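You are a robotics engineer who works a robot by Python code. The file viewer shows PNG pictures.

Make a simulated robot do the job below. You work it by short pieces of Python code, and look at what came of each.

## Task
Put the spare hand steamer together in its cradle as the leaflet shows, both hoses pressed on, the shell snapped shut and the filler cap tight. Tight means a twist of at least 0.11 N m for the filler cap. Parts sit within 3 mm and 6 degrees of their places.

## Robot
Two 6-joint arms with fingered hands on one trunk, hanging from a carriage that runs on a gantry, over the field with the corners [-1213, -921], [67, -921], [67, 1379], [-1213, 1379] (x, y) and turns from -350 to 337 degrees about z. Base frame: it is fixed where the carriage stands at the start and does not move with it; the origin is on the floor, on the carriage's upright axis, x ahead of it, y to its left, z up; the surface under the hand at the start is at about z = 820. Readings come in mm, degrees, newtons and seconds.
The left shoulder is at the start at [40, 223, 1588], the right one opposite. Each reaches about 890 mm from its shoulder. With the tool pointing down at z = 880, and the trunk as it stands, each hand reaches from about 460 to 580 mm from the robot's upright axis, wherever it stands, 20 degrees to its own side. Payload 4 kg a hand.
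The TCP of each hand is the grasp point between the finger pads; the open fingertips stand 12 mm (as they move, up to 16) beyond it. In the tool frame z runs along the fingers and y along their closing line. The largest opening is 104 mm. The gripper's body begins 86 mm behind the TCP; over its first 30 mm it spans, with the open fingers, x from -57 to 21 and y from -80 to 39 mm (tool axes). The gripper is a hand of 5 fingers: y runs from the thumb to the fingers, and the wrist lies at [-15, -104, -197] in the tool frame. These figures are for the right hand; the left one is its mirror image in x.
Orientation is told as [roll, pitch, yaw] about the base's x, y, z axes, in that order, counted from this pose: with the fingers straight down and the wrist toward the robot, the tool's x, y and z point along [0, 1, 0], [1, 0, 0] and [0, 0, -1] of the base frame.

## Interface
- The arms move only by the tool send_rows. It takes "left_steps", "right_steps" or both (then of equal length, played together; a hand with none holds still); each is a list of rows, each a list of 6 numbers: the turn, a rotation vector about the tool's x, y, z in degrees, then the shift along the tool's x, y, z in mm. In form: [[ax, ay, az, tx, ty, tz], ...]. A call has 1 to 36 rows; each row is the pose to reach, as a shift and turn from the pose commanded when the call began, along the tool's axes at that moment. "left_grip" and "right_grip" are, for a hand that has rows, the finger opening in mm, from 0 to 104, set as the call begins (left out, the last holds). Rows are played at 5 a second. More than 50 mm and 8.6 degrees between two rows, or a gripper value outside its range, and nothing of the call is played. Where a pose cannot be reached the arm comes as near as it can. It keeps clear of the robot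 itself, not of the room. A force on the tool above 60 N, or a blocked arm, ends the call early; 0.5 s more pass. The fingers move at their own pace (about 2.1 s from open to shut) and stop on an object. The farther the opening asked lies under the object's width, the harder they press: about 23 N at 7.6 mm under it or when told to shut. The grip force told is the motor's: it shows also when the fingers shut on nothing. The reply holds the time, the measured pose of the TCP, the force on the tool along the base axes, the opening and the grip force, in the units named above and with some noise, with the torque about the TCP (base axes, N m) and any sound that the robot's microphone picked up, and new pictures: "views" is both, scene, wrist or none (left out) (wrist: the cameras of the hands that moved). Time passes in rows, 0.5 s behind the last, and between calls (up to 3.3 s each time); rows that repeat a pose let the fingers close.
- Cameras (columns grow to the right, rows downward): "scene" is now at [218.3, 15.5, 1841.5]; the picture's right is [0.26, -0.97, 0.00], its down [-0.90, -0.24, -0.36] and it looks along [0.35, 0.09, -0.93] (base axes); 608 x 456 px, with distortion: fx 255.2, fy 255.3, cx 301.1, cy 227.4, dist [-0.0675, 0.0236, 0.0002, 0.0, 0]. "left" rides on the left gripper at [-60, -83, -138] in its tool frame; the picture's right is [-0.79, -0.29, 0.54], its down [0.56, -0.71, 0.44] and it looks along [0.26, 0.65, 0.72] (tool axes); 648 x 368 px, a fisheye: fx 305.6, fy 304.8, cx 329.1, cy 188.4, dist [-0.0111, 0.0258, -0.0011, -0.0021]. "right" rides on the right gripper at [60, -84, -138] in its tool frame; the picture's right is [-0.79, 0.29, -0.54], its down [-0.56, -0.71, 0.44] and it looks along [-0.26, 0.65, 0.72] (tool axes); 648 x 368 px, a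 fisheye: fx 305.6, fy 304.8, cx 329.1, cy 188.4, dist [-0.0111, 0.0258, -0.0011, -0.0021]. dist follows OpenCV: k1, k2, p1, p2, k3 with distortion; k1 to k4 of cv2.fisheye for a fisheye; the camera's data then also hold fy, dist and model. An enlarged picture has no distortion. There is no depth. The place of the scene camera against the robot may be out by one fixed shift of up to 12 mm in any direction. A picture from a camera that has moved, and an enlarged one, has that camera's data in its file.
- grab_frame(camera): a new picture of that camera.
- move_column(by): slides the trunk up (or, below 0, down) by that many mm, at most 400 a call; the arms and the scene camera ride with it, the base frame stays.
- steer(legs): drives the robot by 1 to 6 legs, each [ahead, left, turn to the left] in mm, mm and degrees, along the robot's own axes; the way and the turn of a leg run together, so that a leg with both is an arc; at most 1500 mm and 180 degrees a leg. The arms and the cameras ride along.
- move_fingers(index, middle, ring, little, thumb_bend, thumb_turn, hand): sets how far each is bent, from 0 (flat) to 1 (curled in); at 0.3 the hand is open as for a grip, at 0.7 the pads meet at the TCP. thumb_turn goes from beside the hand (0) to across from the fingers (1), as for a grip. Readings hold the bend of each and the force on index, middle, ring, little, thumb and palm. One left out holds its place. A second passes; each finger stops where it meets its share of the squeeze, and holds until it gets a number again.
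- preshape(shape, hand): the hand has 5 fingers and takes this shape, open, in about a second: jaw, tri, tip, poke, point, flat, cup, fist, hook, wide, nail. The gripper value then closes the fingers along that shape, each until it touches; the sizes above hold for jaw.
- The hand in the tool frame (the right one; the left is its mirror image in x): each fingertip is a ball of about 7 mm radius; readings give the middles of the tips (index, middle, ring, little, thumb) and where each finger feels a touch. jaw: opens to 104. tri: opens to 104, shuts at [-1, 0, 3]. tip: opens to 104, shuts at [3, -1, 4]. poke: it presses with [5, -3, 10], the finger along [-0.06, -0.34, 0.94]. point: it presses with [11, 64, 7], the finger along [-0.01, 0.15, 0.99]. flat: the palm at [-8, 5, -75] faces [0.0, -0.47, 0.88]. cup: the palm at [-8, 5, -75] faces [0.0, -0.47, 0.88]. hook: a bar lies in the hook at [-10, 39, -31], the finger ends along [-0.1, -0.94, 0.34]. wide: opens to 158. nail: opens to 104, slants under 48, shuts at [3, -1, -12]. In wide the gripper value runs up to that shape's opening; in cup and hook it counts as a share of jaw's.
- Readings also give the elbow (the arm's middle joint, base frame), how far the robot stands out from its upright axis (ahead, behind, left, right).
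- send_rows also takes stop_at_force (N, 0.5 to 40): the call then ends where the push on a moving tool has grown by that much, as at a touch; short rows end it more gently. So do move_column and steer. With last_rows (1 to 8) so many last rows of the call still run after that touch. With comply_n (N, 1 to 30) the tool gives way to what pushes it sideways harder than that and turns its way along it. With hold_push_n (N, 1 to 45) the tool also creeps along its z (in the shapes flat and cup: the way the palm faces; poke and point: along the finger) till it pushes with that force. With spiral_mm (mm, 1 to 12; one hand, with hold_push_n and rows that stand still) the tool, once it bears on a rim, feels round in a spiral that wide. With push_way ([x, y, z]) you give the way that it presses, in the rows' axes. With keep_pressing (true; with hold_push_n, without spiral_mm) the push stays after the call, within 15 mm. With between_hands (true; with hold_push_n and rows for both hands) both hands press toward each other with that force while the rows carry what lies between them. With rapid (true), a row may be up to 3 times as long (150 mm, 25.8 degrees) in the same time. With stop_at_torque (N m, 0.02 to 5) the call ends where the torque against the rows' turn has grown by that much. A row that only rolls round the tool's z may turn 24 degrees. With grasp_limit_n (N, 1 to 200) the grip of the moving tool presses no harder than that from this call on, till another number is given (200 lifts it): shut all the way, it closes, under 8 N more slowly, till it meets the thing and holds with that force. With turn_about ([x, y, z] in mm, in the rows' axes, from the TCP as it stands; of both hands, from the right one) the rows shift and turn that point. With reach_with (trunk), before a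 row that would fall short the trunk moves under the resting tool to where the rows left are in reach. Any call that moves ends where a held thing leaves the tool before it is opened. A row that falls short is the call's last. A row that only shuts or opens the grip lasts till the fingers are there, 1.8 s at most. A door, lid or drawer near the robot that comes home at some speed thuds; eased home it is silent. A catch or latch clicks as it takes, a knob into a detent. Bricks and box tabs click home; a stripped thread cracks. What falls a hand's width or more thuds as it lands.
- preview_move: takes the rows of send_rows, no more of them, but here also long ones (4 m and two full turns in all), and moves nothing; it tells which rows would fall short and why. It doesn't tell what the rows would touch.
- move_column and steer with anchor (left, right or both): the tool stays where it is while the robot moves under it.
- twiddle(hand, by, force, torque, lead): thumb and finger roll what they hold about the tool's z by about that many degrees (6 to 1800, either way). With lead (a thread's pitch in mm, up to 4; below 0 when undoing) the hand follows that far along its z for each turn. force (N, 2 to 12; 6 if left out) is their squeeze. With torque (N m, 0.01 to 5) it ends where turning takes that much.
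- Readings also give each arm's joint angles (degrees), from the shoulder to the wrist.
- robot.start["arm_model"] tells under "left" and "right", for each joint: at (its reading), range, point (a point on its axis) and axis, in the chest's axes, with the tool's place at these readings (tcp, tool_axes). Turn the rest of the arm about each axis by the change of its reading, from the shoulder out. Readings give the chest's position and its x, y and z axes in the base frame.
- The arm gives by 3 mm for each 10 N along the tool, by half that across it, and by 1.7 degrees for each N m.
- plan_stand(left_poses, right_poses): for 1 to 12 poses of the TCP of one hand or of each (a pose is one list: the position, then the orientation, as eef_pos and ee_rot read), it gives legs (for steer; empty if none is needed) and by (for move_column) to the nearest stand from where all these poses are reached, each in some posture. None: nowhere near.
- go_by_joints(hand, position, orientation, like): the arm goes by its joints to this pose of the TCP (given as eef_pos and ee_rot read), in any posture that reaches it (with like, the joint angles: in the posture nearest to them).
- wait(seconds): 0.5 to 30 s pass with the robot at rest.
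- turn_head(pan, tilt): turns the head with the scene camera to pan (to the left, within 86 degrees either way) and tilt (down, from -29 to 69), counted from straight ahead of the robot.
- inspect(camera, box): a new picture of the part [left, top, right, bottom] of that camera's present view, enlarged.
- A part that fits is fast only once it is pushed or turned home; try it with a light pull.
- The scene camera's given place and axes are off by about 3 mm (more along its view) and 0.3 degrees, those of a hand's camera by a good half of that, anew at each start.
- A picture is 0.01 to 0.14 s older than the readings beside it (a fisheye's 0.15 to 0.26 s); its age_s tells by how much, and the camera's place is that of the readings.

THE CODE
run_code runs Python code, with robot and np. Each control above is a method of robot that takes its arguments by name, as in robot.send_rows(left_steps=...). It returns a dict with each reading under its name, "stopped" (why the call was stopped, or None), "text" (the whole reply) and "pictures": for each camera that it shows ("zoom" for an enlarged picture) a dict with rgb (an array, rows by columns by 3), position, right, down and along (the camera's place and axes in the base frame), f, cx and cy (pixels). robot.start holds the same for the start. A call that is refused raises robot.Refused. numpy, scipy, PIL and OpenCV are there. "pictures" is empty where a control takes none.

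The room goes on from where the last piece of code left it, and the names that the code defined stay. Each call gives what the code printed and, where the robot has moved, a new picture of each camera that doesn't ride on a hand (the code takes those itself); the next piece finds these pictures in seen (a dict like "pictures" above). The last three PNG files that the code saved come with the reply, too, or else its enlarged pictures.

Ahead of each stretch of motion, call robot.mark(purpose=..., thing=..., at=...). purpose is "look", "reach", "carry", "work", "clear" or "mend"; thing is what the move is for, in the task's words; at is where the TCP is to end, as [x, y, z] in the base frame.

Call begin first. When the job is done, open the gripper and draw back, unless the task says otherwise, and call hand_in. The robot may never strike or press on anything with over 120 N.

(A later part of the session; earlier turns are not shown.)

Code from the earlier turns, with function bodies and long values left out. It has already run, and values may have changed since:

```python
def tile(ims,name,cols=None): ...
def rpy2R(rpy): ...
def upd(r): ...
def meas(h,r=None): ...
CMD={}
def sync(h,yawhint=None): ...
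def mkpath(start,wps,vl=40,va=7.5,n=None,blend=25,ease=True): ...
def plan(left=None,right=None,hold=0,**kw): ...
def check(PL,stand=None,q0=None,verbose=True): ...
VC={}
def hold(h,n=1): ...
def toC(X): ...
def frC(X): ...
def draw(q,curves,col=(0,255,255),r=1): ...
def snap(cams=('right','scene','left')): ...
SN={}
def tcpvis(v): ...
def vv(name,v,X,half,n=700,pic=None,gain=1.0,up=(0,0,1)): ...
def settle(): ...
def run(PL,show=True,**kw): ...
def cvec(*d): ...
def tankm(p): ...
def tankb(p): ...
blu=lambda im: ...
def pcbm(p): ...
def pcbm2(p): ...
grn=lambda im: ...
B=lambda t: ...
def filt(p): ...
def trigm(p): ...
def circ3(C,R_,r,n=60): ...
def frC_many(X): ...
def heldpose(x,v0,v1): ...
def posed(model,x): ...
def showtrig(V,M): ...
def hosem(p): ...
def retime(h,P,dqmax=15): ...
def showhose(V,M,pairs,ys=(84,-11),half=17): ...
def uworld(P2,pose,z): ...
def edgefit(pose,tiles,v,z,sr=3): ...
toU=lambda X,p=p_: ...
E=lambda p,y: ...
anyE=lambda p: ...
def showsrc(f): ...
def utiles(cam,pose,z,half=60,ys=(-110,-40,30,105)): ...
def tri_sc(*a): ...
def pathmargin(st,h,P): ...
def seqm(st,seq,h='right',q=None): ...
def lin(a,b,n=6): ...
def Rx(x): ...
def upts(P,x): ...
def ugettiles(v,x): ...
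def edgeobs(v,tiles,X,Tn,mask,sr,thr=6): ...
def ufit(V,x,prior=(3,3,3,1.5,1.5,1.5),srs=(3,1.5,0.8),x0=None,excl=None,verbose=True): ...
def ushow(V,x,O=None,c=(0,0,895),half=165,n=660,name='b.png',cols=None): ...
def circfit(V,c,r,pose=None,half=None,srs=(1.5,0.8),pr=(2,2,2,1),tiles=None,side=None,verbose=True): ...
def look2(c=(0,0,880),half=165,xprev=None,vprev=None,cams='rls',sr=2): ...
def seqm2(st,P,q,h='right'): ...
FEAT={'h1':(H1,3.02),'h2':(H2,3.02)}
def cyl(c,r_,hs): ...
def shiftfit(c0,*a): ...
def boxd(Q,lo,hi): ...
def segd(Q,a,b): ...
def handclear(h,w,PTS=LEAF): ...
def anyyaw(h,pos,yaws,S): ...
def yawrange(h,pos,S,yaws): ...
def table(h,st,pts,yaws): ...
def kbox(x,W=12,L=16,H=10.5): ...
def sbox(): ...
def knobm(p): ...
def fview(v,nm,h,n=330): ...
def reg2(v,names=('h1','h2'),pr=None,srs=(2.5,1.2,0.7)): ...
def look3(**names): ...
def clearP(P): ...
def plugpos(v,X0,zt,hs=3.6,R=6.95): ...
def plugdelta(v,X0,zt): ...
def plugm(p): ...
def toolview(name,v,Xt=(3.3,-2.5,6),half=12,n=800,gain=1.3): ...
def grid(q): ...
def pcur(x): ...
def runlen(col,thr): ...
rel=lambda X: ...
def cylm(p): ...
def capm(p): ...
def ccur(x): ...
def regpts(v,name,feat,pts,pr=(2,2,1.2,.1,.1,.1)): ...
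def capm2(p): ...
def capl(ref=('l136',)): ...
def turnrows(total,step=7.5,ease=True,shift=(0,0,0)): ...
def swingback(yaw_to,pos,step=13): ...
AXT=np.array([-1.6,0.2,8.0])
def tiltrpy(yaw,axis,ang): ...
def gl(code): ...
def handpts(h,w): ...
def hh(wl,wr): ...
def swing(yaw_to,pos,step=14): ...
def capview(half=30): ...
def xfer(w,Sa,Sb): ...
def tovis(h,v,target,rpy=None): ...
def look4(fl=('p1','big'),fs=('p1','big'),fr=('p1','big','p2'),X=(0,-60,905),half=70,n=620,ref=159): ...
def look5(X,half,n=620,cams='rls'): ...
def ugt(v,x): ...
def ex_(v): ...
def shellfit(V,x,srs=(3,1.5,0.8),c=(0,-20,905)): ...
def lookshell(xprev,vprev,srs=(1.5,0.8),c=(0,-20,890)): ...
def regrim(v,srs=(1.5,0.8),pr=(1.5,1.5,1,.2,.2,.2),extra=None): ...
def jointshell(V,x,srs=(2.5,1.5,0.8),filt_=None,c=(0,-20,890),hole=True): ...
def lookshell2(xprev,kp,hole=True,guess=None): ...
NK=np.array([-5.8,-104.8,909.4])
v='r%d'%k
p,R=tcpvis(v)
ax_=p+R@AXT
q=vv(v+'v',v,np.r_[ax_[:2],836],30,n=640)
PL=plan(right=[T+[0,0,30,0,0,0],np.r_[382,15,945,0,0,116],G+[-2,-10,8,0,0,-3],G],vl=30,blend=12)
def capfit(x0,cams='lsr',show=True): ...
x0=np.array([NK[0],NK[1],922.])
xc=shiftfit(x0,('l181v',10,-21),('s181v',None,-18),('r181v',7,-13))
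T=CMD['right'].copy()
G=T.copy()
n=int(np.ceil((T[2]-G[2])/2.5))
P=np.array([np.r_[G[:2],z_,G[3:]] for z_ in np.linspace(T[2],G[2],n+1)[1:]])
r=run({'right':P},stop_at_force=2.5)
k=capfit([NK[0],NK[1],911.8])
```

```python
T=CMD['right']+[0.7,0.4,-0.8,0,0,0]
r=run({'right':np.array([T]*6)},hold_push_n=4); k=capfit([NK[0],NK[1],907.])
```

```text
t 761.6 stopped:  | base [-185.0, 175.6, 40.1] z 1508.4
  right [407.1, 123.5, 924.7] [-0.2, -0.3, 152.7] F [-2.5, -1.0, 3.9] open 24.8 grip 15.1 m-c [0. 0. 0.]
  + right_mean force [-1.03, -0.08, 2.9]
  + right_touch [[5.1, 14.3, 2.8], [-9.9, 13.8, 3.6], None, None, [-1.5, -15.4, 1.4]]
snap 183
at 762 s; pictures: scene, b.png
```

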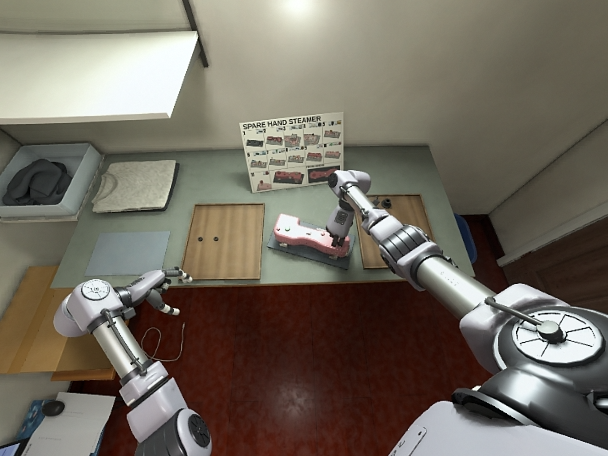

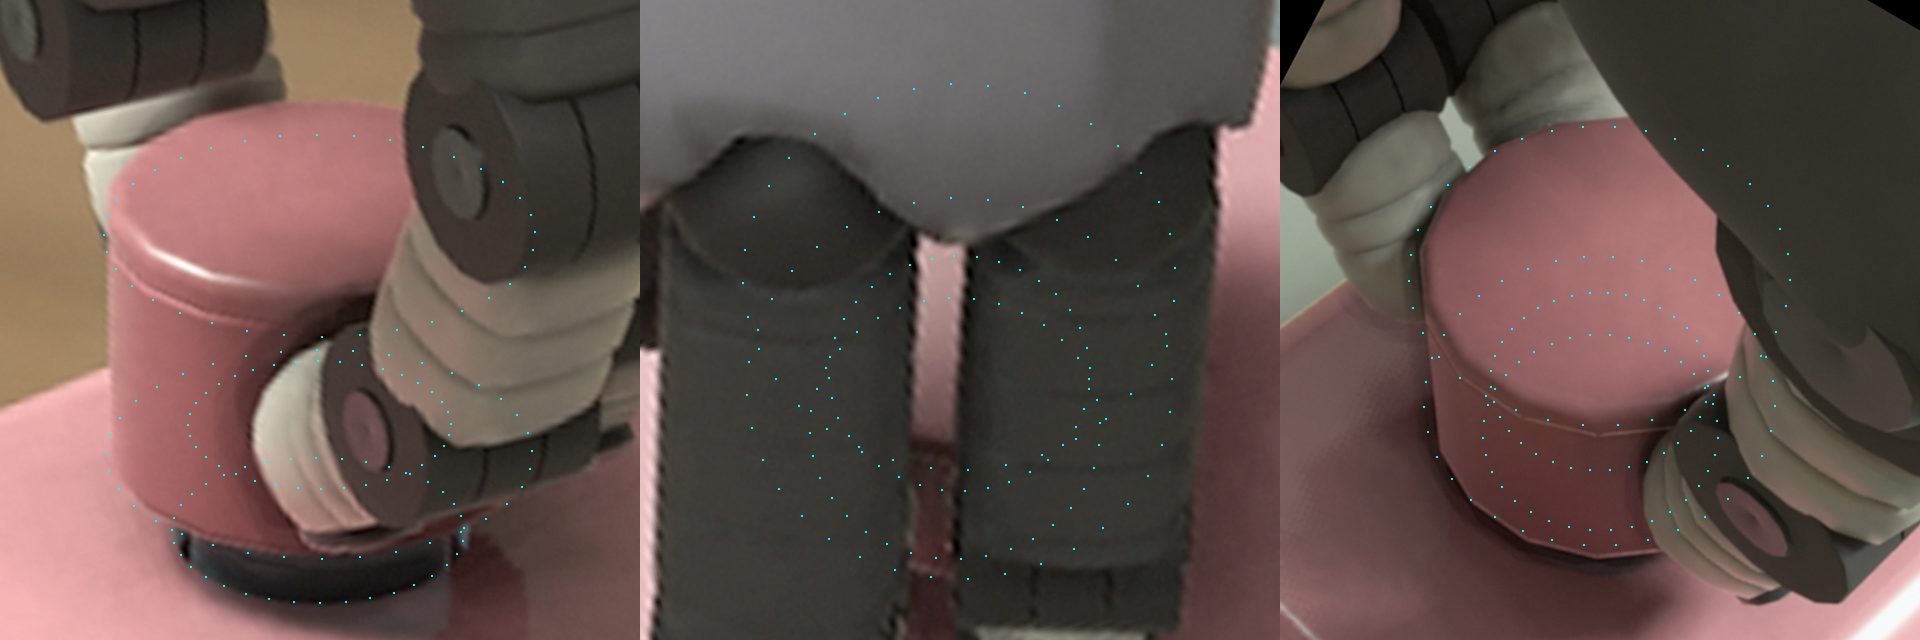

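```python
robot.mark(purpose='work',thing='filler cap',at=[407.,125.,918.])
def rep(r):
    p,R=meas('right'); print('axis',(p+R@AXT).round(1),'T',r['right_torque'],'fingers',r['right_finger forces'])
P=turnrows(-90,step=7.5,shift=(0,0,0)); P[:,:2]+=np.minimum(1,np.arange(1,len(P)+1)/2)[:,None]*np.array([-1.0,0.0]); check({'right':P})
r=run({'right':P},hold_push_n=6,stop_at_torque=0.09); rep(r)
```

```text
right rows 13 margins [58. 48. 26. 94. 15. 45.] err 0.0 maxdq 10 qend [ -8.  31.  89.  49. -48. -31.] elbow [  92. -109. 1211.] wrist [ 369.   25. 1121.]
t 764.6 stopped:  | base [-185.0, 175.6, 40.1] z 1508.4
  right [405.8, 127.5, 923.3] [-0.3, -0.1, 63.3] F [-1.7, 1.2, 6.8] open 23.7 grip 15.1 m-c [0. 0. 0.]
  + right_touch [[4.9, 13.6, 4.8], [-8.8, 13.0, 2.6], None, None, [-1.3, -14.5, 2.7]]
axis [407.4 127.  915.3] T [-0.03, 0.02, 0.06] fingers [7.0, 7.9, 0.1, 0.1, 13.0, 0.0]
at 765 s; pictures: scene
```

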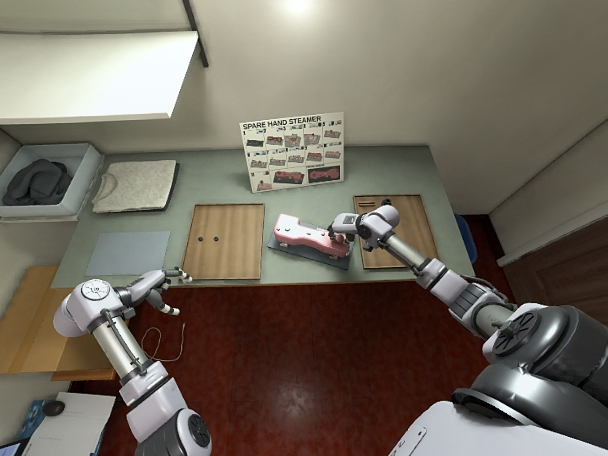

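```python
TURN=152.7-CMD['right'][5]; y0_=CMD['right'][5]
P=turnrows(-102-y0_,step=7.5); P[:,:2]+=np.minimum(1,np.arange(1,len(P)+1)/3)[:,None]*np.array([-0.5,0.3]); check({'right':P})
r=run({'right':P},hold_push_n=6,stop_at_torque=0.09); rep(r); TURN+=y0_-CMD['right'][5]; print('turned',TURN)
k=capfit([NK[0],NK[1],904.9])
```

```text
right rows 24 margins [ 56.  23.  29. 119.  13.  34.] err 0.0 maxdq 10 qend [  24.    7.   49.  -18. -102.  138.] elbow [ 141.  110. 1209.] wrist [ 417.  233. 1120.]
t 769.8 stopped:  | base [-185.0, 175.6, 40.1] z 1508.4
  right [408.9, 126.0, 921.9] [0.0, 0.0, -102.2] F [-0.2, 0.0, 4.1] open 23.6 grip 15.0 m-c [0. 0. 0.]
  + right_touch [[5.4, 13.4, 3.7], [-9.6, 14.4, 3.9], None, None, [-2.0, -15.3, 2.1]]
axis [407.3 126.1 913.9] T [-0.01, 0.01, 0.0] fingers [6.4, 7.9, 0.1, 0.0, 12.7, 0.0]
turned 254.9
snap 184
at 770 s; pictures: scene, b.png
```

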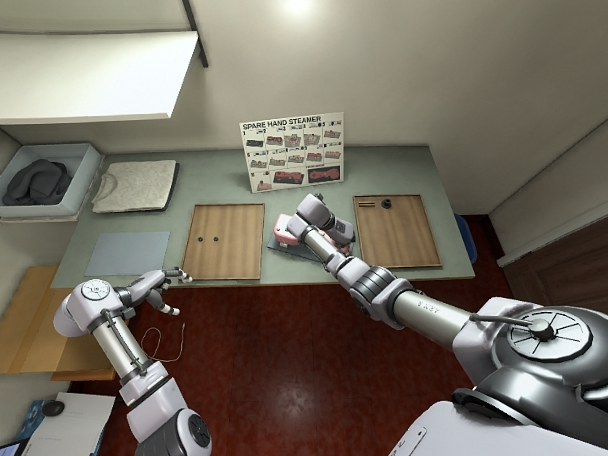

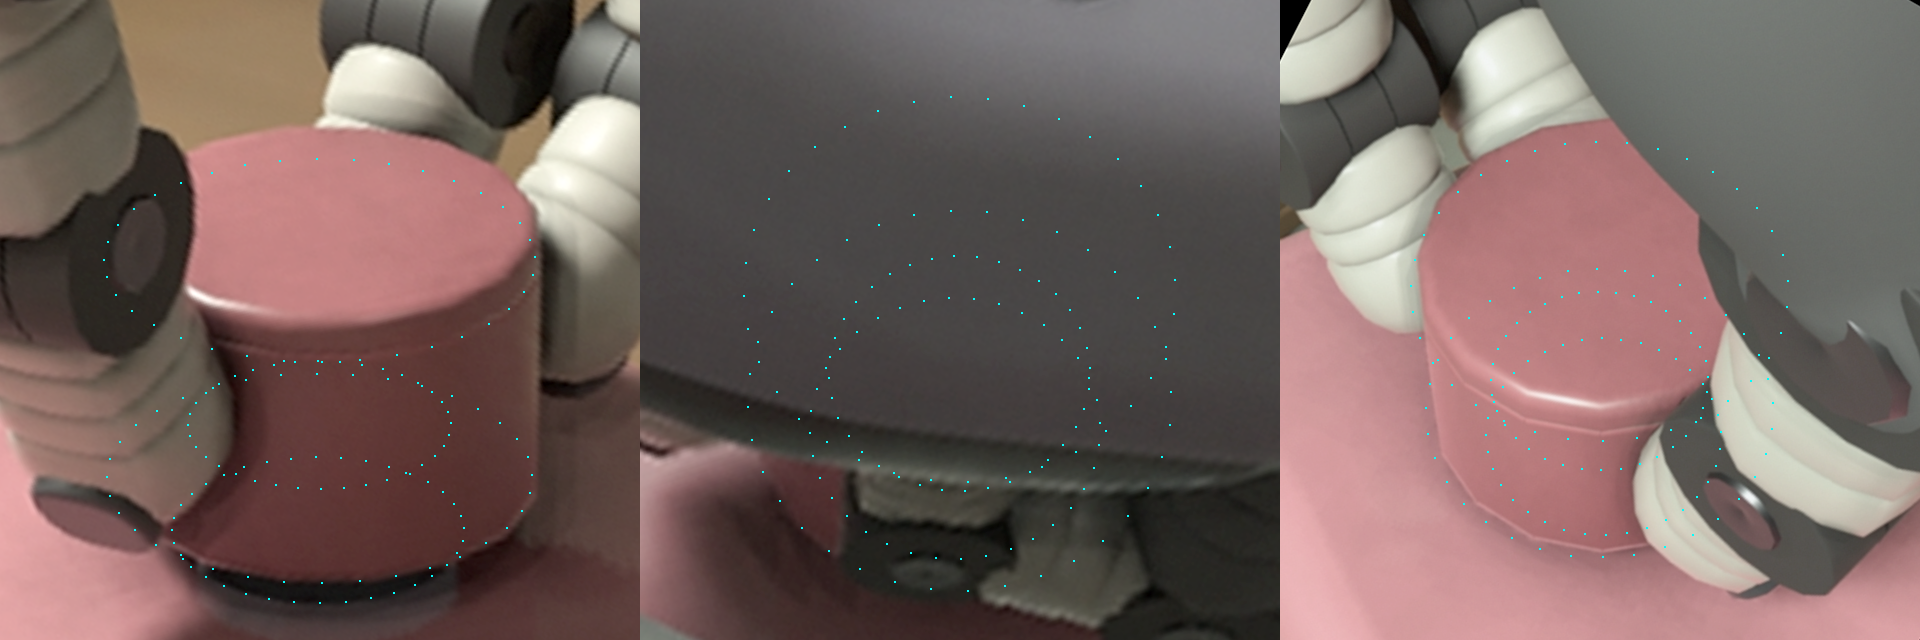

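```python
run(hold('right',1),right_grip=46,show=False); sync('right'); print(CMD['right'].round(1))
P=swing(152,np.array([406.4,123.8,922.6])); check({'right':P}); r=run({'right':P})
d=np.array([406.4,123.8,922.6])-meas('right')[0]; T=CMD['right'].copy(); T[:3]+=0.6*d*(np.abs(d)>0.7)
r=run({'right':np.array([T]*6)},right_grip=0,grasp_limit_n=15); rep(r)
```

```text
[ 408.9  126.   921.9    0.     0.  -102.2]
right rows 21 margins [56. 23. 23. 95. 14. 37.] err 0.0 maxdq 19 qend [  30.   24.   43.   49. -100. -131.] elbow [ 216.   42. 1251.] wrist [ 506.   88. 1120.]
t 776.4 stopped:  | base [-185.0, 175.6, 40.1] z 1508.4
  right [405.8, 124.7, 920.0] [0.1, -0.1, 151.8] F [0.6, -1.0, -0.9] open 46.3 grip 0.0 m-c [-0.6  0.9 -2.6]
t 778.0 stopped:  | base [-185.0, 175.6, 40.1] z 1508.4
  right [406.0, 124.0, 921.3] [0.2, 0.0, 151.8] F [-1.0, 0.8, 0.0] open 24.5 grip 11.5 m-c [-0.4  0.7 -2.9]
  + right_mean force [-0.12, 0.08, 0.51]
  + right_touch [[3.3, 13.1, 2.7], [-9.6, 13.7, 5.0], None, None, [0.4, -14.9, 2.9]]
axis [406.6 125.5 913.3] T [0.04, 0.0, 0.01] fingers [3.2, 5.5, 0.0, 0.1, 8.7, 0.1]
at 778 s; pictures: scene
```

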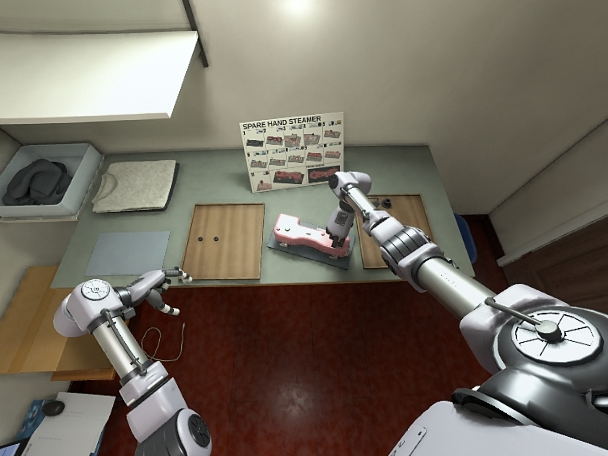

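```python
sync('right'); y0_=CMD['right'][5]
P=turnrows(-102-y0_,step=7.5,shift=(-0.2,0,0)); check({'right':P})
r=run({'right':P},hold_push_n=6,stop_at_torque=0.09); rep(r); TURN+=y0_-CMD['right'][5]; print('turned',TURN)
k=capfit([NK[0],NK[1],902.8])
```

```text
right rows 35 margins [56. 23. 25. 95. 13. 33.] err 0.0 maxdq 11 qend [  24.    7.   50.  -18. -102.  139.] elbow [ 139.  108. 1208.] wrist [ 414.  231. 1118.]
t 785.3 stopped:  | base [-185.0, 175.6, 40.1] z 1508.3
  right [409.6, 123.7, 918.3] [0.3, 0.2, -101.5] F [1.6, -0.3, 4.4] open 24.5 grip 15.1 m-c [0. 0. 0.]
  + right_touch [[3.9, 12.1, 2.8], [-10.3, 13.9, 3.1], None, None, [-0.5, -14.6, 2.7]]
axis [408.  123.8 910.3] T [-0.01, -0.03, 0.01] fingers [4.6, 10.4, 0.0, 0.1, 15.2, 0.0]
turned 508.20000000000005
snap 185
at 785 s; pictures: scene, b.png
```

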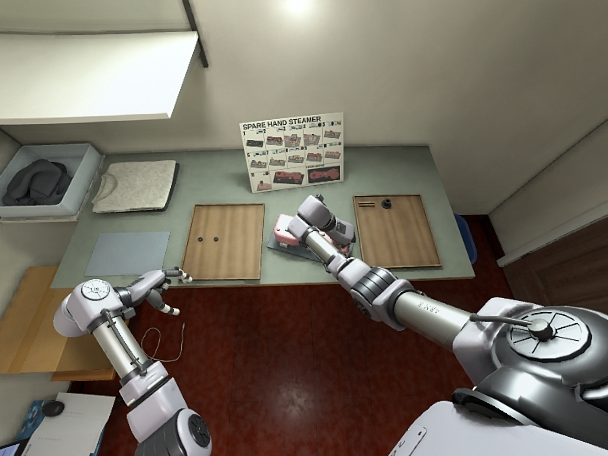

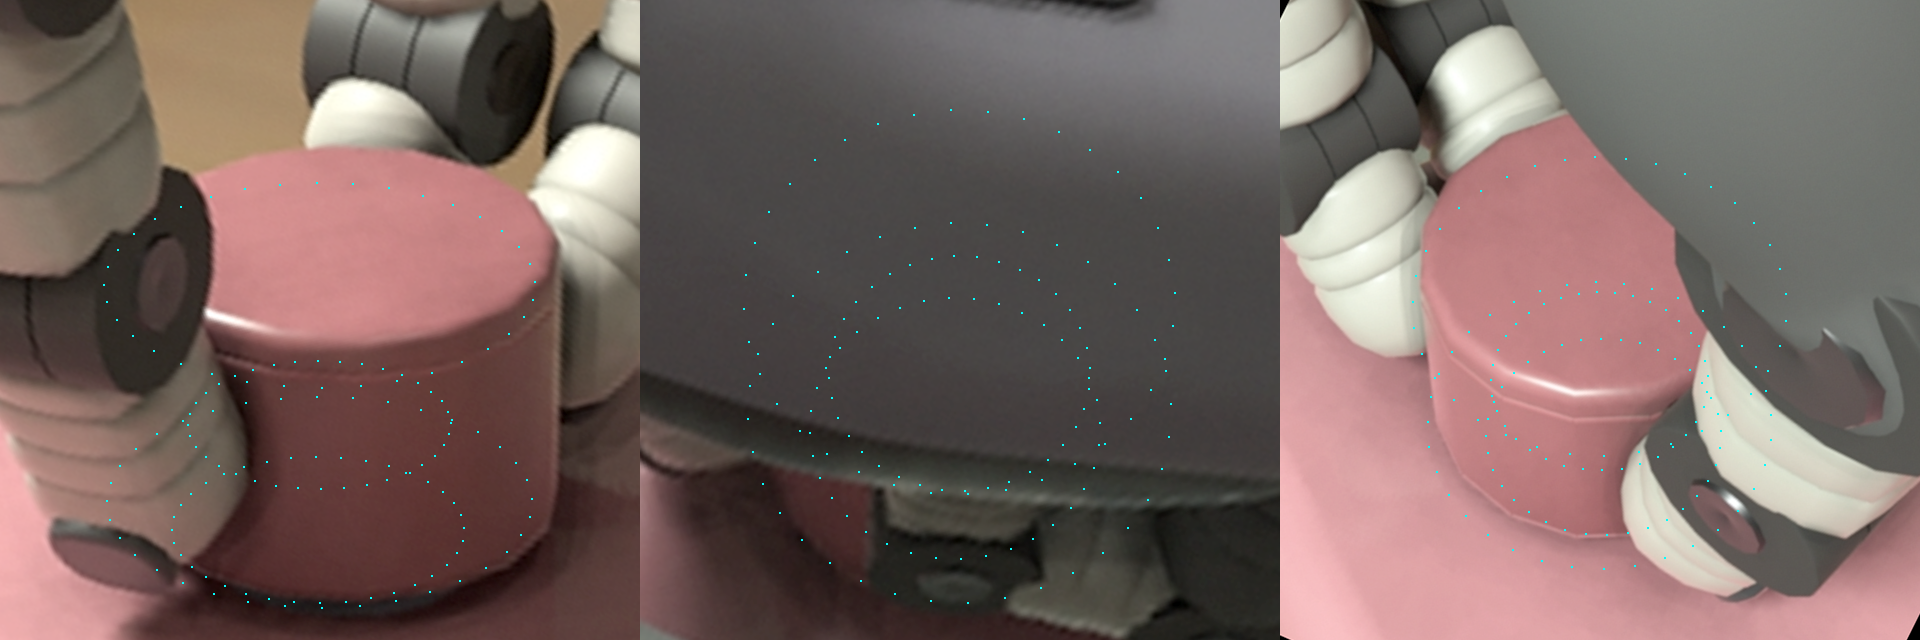

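```python
run(hold('right',1),right_grip=46,show=False); sync('right'); print(CMD['right'].round(1))
P=swing(152,np.array([406.4,123.6,924.0])); r=run({'right':P}); k=capfit([NK[0],NK[1],902.8])
```

```text
[ 409.8  124.4  916.9    0.3    0.2 -101.7]
t 792.1 stopped:  | base [-185.0, 175.6, 40.1] z 1508.5
  right [405.1, 124.1, 920.6] [0.0, -0.4, 151.8] F [-1.1, -1.2, 0.8] open 47.1 grip 0.0 m-c [-1.3  0.5 -3.4]
snap 186
at 792 s; pictures: scene, b.png
```

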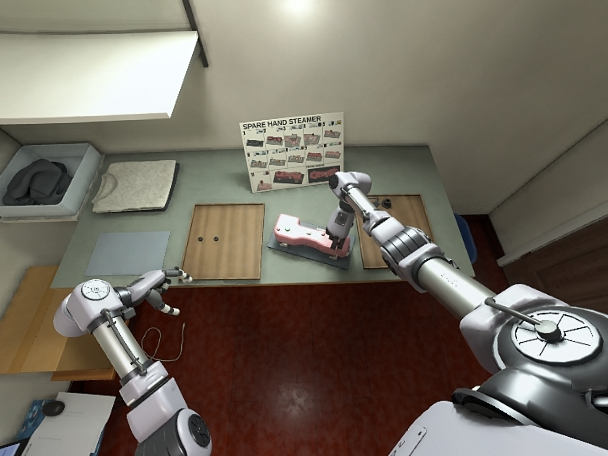

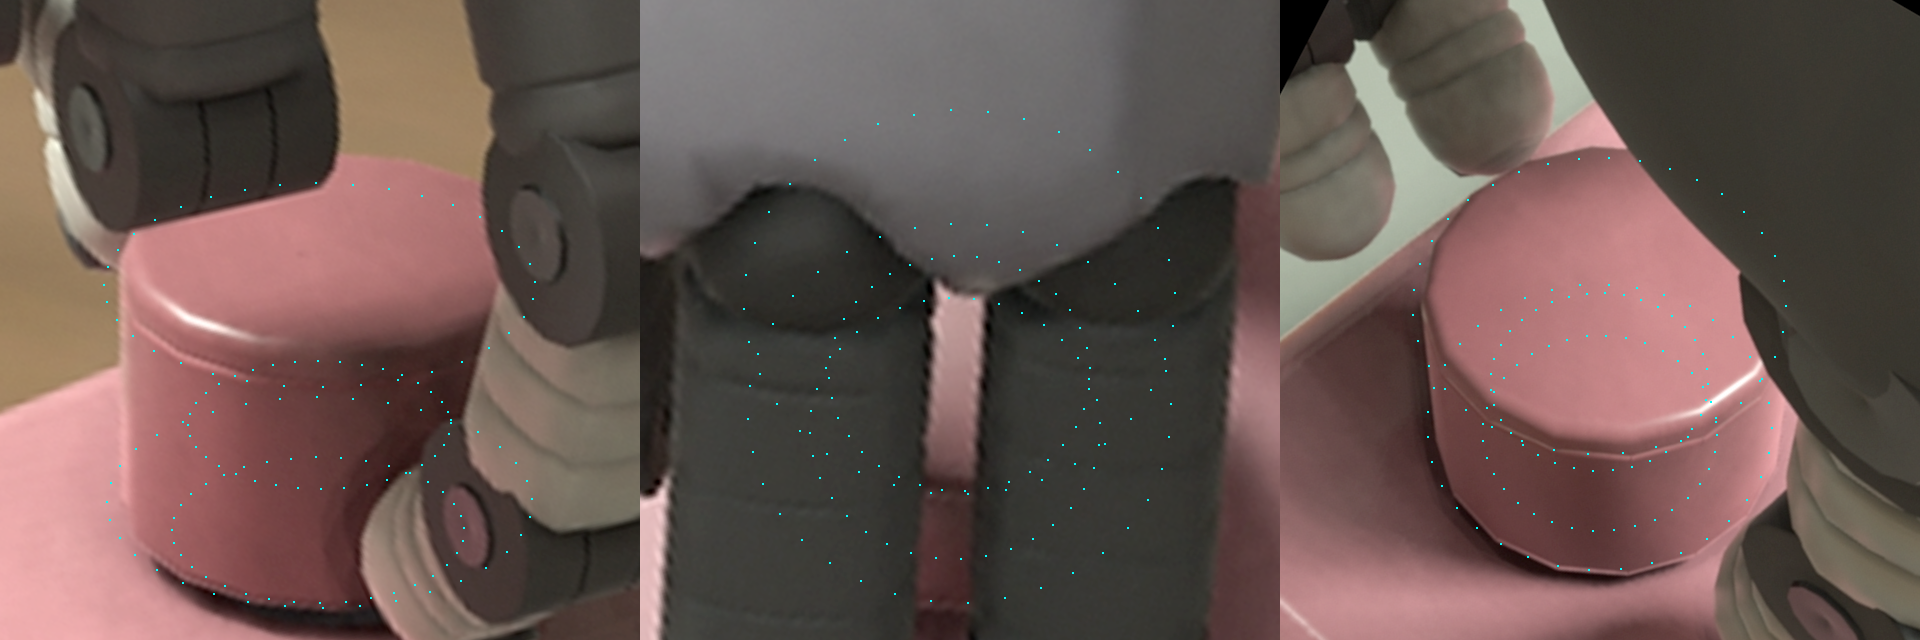

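```python
for nm in ('p1','gc','p2'):
    y,_=circfit(['l186','s186'],FEAT[nm][0],FEAT[nm][1],side=1,srs=(1.5,0.8),pr=(2,2,0.1,0.05)); print(nm,(y[:2]-FEAT[nm][0][:2]).round(2))
v='r186'; p,R=tcpvis(v)
y,_=circfit([v],[NK[0],NK[1],902.8],16.0,side=1,srs=(1.5,0.8),pr=(2,2,0.1,0.05)); print('cap in tool',((frC(y[:3])-p)@R).round(1),'cap',frC(y[:3]).round(1),'tcp',p.round(1))
```

```text
[  6.48 -40.87 900.52   6.91] ['l186 14/20', 's186 20/20']
p1 [-0.02 -0.62]
[-10.26  94.86 900.67  10.91] ['l186 15/18', 's186 16/19']
gc [-0.11 -0.71]
[-21.17 128.21 900.82   6.91] ['l186 18/21', 's186 20/20']
p2 [-0.21 -0.73]
[  -4.95 -104.54  902.8    16.  ] ['r186 12/16']
cap in tool [-3.5 -0.7 17.3] cap [407.3 126.9 902.8] tcp [405.1 124.1 920.1]
at 792 s; pictures: 3754_zoom.png, 3755_zoom.png, 3756_zoom.png
```

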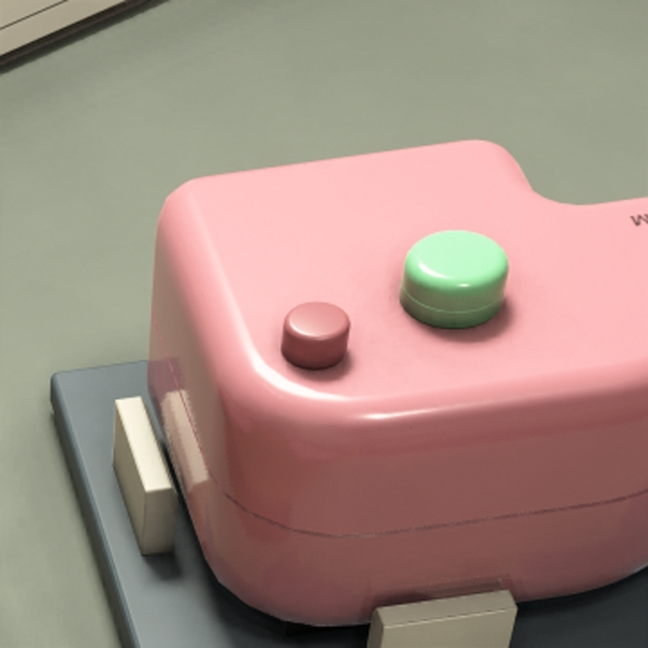

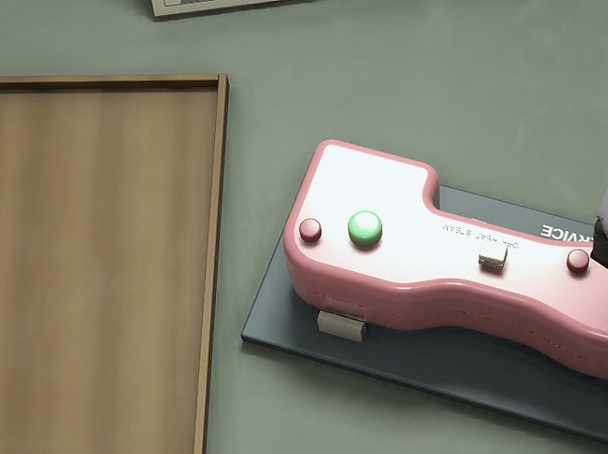

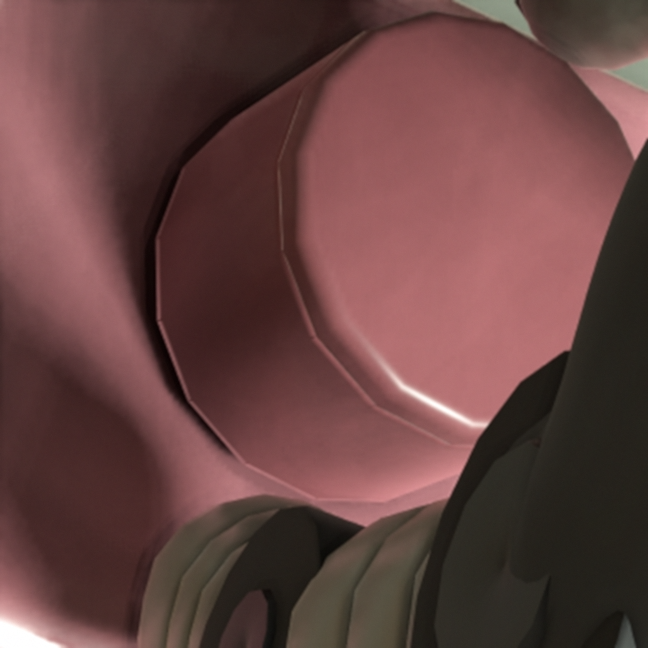

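```python
T=CMD['right']+[1.0,0.8,1.5,0,0,0]
r=run({'right':np.array([T]*7)},right_grip=0,grasp_limit_n=16); rep(r); sync('right'); y0_=CMD['right'][5]
assert np.linalg.norm(r['right_mean force'][:2])<1.5
P=turnrows(-(684-TURN),step=7.5,shift=(0,0,0)); check({'right':P})
r=run({'right':P},hold_push_n=9,stop_at_torque=0.085,keep_pressing=True); rep(r); TURN+=y0_-CMD['right'][5]; print('turned',TURN)
k=capfit([NK[0],NK[1]-0.7,901.3])
```

```text
t 794.0 stopped:  | base [-185.0, 175.6, 40.1] z 1508.5
  right [404.6, 124.3, 922.1] [0.2, -0.4, 151.7] F [0.8, 0.2, -0.1] open 24.2 grip 10.7 m-c [-2.8 -0.1 -3.4]
  + right_mean force [-0.17, 0.12, 0.43]
  + right_touch [[6.0, 13.1, 4.0], [-6.7, 13.4, 3.0], None, None, [0.5, -16.1, 3.8]]
axis [405.1 125.8 914.1] T [0.0, 0.0, 0.02] fingers [6.3, 4.6, 0.0, 0.0, 10.8, 0.0]
right rows 25 margins [55. 27. 25. 94. 16. 45.] err 0.0 maxdq 11 qend [ -2.   8.  82. -28. -65.  74.] elbow [  31.    7. 1167.] wrist [ 303.  156. 1119.]
t 799.5 stopped:  | base [-185.0, 175.6, 40.1] z 1508.5
  right [406.8, 127.4, 920.3] [0.3, -0.9, -23.9] F [-1.8, -1.8, 8.9] open 23.8 grip 15.3 m-c [0. 0. 0.]
  + right_still pressing with 9
  + right_touch [[6.3, 13.4, 3.9], [-7.6, 13.3, 4.1], None, None, [-0.1, -15.9, 2.9]]
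axis [406.5 125.8 912.3] T [0.01, 0.06, 0.03] fingers [9.4, 7.3, 0.1, 0.1, 16.8, 0.0]
turned 683.8000000000001
snap 187
at 799 s; pictures: scene, b.png
```

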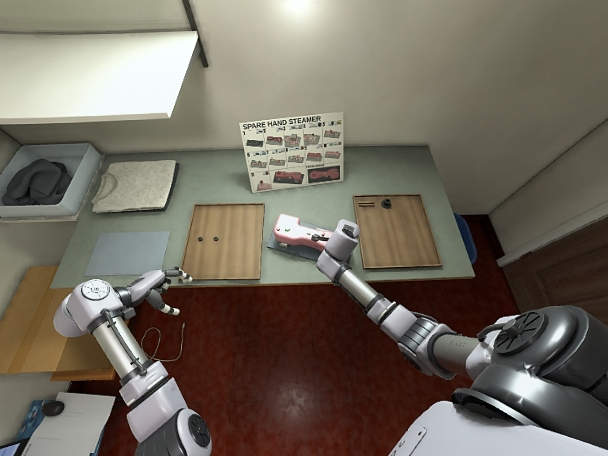

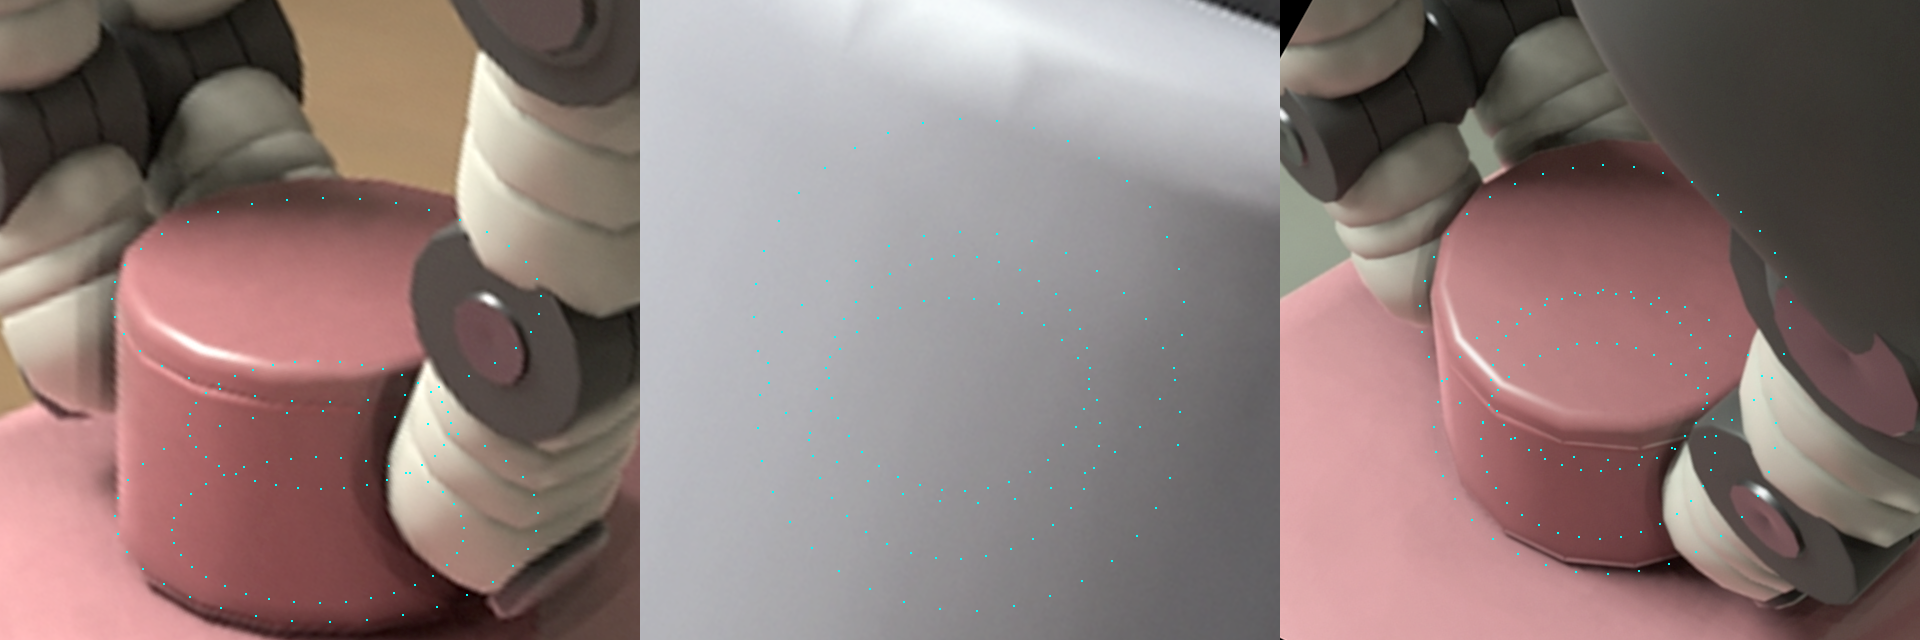

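```python
T=CMD['right']+[-1.3,-0.9,0,0,0,0]
r=run({'right':np.array([T]*5)},hold_push_n=17,keep_pressing=True,grasp_limit_n=25); rep(r)
```

```text
t 800.6 stopped:  | base [-185.0, 175.6, 40.1] z 1508.5
  right [408.1, 126.6, 918.3] [0.3, -1.1, -24.1] F [-1.6, -1.3, 16.5] open 21.7 grip 23.0 m-c [0. 0. 0.]
  + right_mean force [-2.55, -1.73, 15.73]
  + right_still pressing with 17
  + right_touch [[5.5, 13.2, 3.8], [-8.2, 12.3, 2.3], None, None, [0.7, -16.6, 2.9]]
axis [407.8 125.  910.3] T [0.04, 0.06, 0.03] fingers [13.4, 10.9, 0.0, 0.1, 24.5, 0.0]
at 801 s; pictures: scene
```

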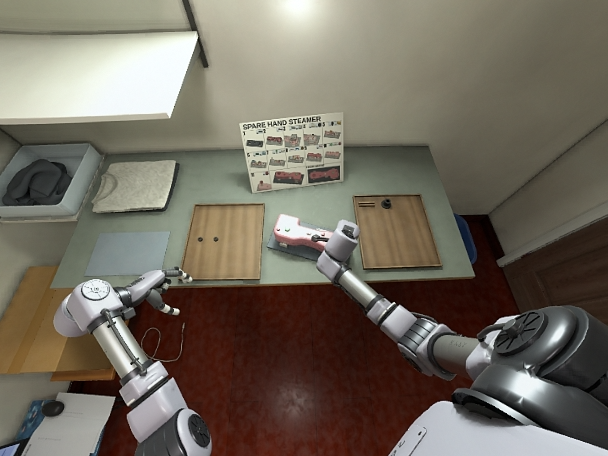

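```python
T=CMD['right'].copy(); y0_=T[5]; c=T[:3]+rpy2R(T[3:])@AXT; angs=np.r_[2,6,10,14,18,21,23+1.5*np.arange(29)]; P=[]
for i,a_ in enumerate(angs):
    rp_=T[3:]-[0,0,a_]; P.append(np.r_[c+min(1,(i+1)/2)*np.array([-1.0,-0.7,0])-rpy2R(rp_)@AXT,rp_])
P=np.array(P); check({'right':P})
r=run({'right':P},hold_push_n=17,stop_at_torque=0.125,keep_pressing=True); rep(r); TURN+=y0_-CMD['right'][5]; print('turned',TURN); print(r['stopped'])
Tz=[r['right_torque'][2]]
for i in range(2):
    r=upd(robot.wait(seconds=0.5)); Tz.append(r['right_torque'][2]); print(r['right_torque'],r['right_mean force'],r.get('heard'))
print(Tz,np.mean(Tz))
```

```text
right rows 35 margins [ 64.  22.  34. 130.  18.  44.] err 0.0 maxdq 3 qend [ 20.   5.  54. -25. -97. 128.] elbow [ 118.  100. 1196.] wrist [ 391.  233. 1113.]
t 806.4 stopped: stopped in row 15 (right hand): the torque grew by the amount asked; the commanded pose is now the measured on | base [-185.0, 175.6, 40.1] z 1508.3
  right [407.9, 127.3, 918.1] [0.3, -0.9, -57.3] F [-0.6, -0.8, 4.0] open 20.8 grip 23.0 m-c [0. 0. 0.]
  + right_touch [[5.0, 12.6, 2.8], [-8.2, 12.7, 2.9], None, None, [-0.9, -16.0, 2.7]]
axis [406.8 126.2 910.1] T [0.03, 0.05, 0.1] fingers [12.8, 11.3, 0.0, 0.0, 23.1, 0.1]
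turned 717.0000000000001
stopped in row 15 (right hand): the torque grew by the amount asked; the commanded pose is now the measured one
[0.03, 0.0, 0.15] [-0.18, 0.65, 4.46] None
[0.01, 0.03, 0.1] [-0.73, 0.07, 4.35] None
[0.1, 0.15, 0.1] 0.11666666666666665
at 807 s; pictures: scene
```

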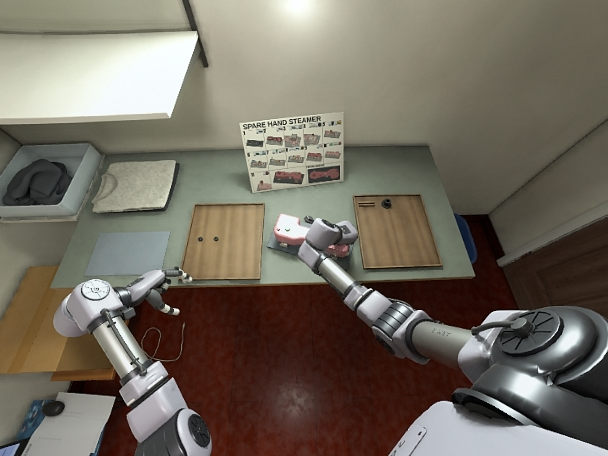

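```python
sync('right'); T=CMD['right'].copy(); y0_=T[5]; c=T[:3]+rpy2R(T[3:])@AXT; P=[]
for i,a_ in enumerate([0,0,0,0,0,1,2,3,4,5,5]):
    rp_=T[3:]-[0,0,a_]; P.append(np.r_[c+min(1,(i+1)/3)*np.array([-2.2,-1.1,0])-rpy2R(rp_)@AXT,rp_])
r=run({'right':np.array(P)},hold_push_n=18,keep_pressing=True); rep(r); TURN+=y0_-CMD['right'][5]; print('turned',TURN)
Tz=[r['right_torque'][2]]
for i in range(2):
    r=upd(robot.wait(seconds=0.5)); Tz.append(r['right_torque'][2]); print(r['right_torque'],r['right_mean force'],r.get('heard'))
print(Tz,np.mean(Tz))
```

```text
t 810.2 stopped:  | base [-185.0, 175.6, 40.1] z 1508.2
  right [409.8, 125.7, 917.8] [0.8, -0.9, -62.3] F [-2.1, 1.5, 19.1] open 21.4 grip 22.4 m-c [0. 0. 0.]
  + right_still pressing with 18
  + right_touch [[4.7, 11.7, 3.9], [-9.2, 12.0, 2.9], None, None, [-4.0, -17.5, 1.6]]
axis [408.6 124.7 909.8] T [0.01, 0.09, 0.18] fingers [12.6, 12.9, 0.0, 0.0, 25.1, 0.1]
turned 722.0000000000001
[0.01, 0.06, 0.16] [-1.36, 0.71, 19.26] None
[0.06, 0.05, 0.13] [-1.31, 0.41, 18.98] None
[0.18, 0.16, 0.13] 0.15666666666666665
at 811 s; pictures: scene
```

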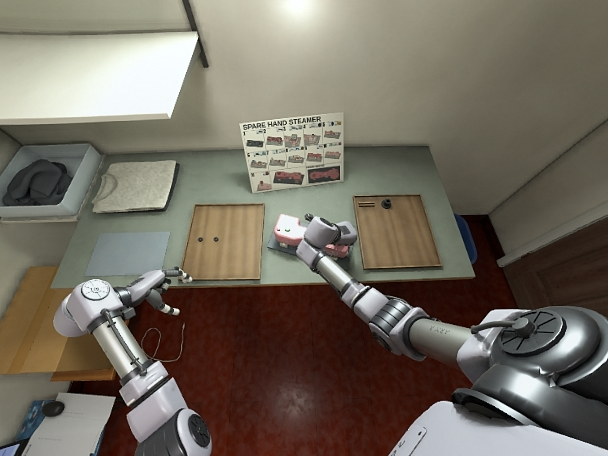

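```python
sync('right'); T=CMD['right'].copy(); y0_=T[5]; c=T[:3]+rpy2R(T[3:])@AXT; P=[]
for i,a_ in enumerate([1,2,3,3]):
    rp_=T[3:]-[0,0,a_]; P.append(np.r_[c+min(1,(i+1)/2)*np.array([-0.4,0.2,0])-rpy2R(rp_)@AXT,rp_])
r=run({'right':np.array(P)},hold_push_n=19,keep_pressing=True); rep(r); TURN+=y0_-CMD['right'][5]; print('turned',TURN)
Tz=[r['right_torque'][2]]
r=upd(robot.wait(seconds=0.5)); Tz.append(r['right_torque'][2]); print(r['right_torque'],r['right_mean force'],r.get('heard'))
print(Tz,np.mean(Tz))
k=capfit([NK[0],NK[1]-0.7,901.0])
```

```text
t 812.2 stopped:  | base [-185.0, 175.6, 40.1] z 1508.1
  right [409.7, 125.5, 917.8] [0.7, -0.8, -64.9] F [0.5, 2.1, 17.7] open 21.4 grip 22.8 m-c [0. 0. 0.]
  + right_still pressing with 19
  + right_touch [[5.0, 12.2, 3.6], [-8.6, 13.2, 3.1], None, None, [-3.9, -17.3, 2.3]]
axis [408.5 124.6 909.8] T [0.01, 0.05, 0.16] fingers [13.2, 12.7, 0.1, 0.0, 24.6, 0.1]
turned 724.7000000000002
[0.02, 0.03, 0.2] [0.34, 0.33, 17.73] None
[0.16, 0.2] 0.18
snap 188
at 813 s; pictures: scene, b.png
```

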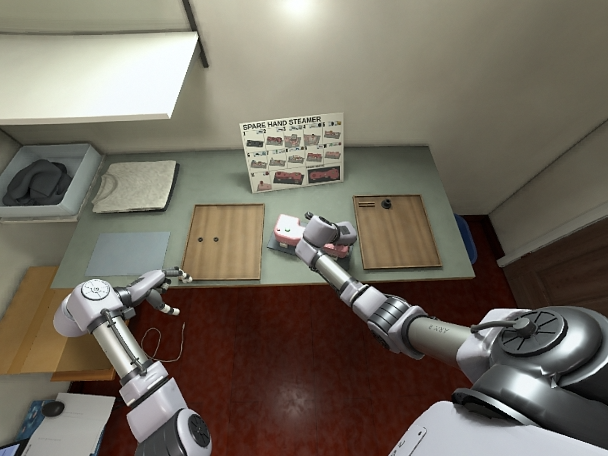

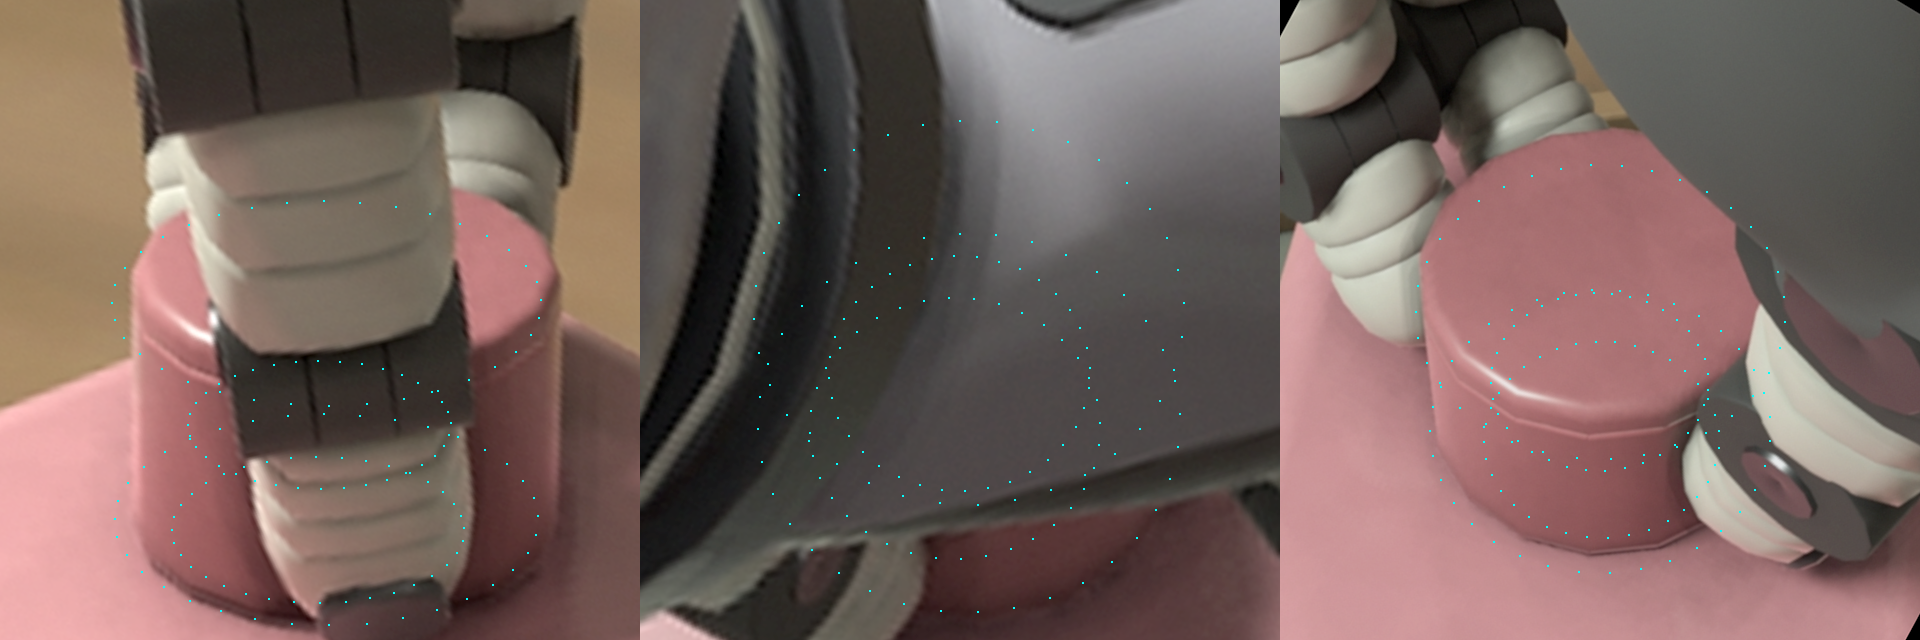

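```python
sync('right'); T=CMD['right'].copy(); G=np.array([285,35,1045,0,0,-15.])
robot.mark(purpose='clear',thing='filler cap',at=[float(x) for x in G[:3]])
P0=np.array([T+d for d in ([0.6,0.2,1.2,0,0,2],[1.8,0.6,3.5,0,0,2],[3,1,6.5,0,0,2],[3.5,1,9,0,0,2],[3.5,1,18,0,0,2],[3.5,1,34,0,0,2])])
P1=mkpath(P0[-1],[P0[-1]+[-15,-10,40,0,0,8],G],vl=30,blend=30,ease=False)
PL={'right':np.r_[P0,P1[:-1],[0.35*P1[-2]+0.65*P1[-1]],P1[-1:]]}; check(PL)
r=run(PL,right_grip=70); sync('right')
k=snap()
for c_ in 'ls':
    v=c_+str(k); VC[v]=VC[c_+'178'].copy()
v='r%d'%k; VC[v][:3]=SN[k]['meas']['right'][0]+[0,0,-0.5]-tcpvis(v)[0]
tile([vv(c_+'%dv'%k,c_+str(k),frC([0,0,880]),175,n=900,gain=1.1) for c_ in 'ls'],'b.png')
```

```text
right rows 14 margins [ 32.  23.  16. 132.  22.  65.] err 0.0 maxdq 10 qend [-34.  20. 128. -18. -78.  70.] elbow [ -55. -160. 1224.] wrist [ 180.   48. 1242.]
t 816.0 stopped:  | base [-185.0, 175.6, 40.1] z 1508.2
  right [279.3, 37.4, 1036.4] [-0.2, 0.3, -15.6] F [1.0, -0.2, 0.4] open 68.8 grip 0.1 m-c [-5.7  2.4 -8.6]
snap 189
at 816 s; pictures: scene, b.png
```

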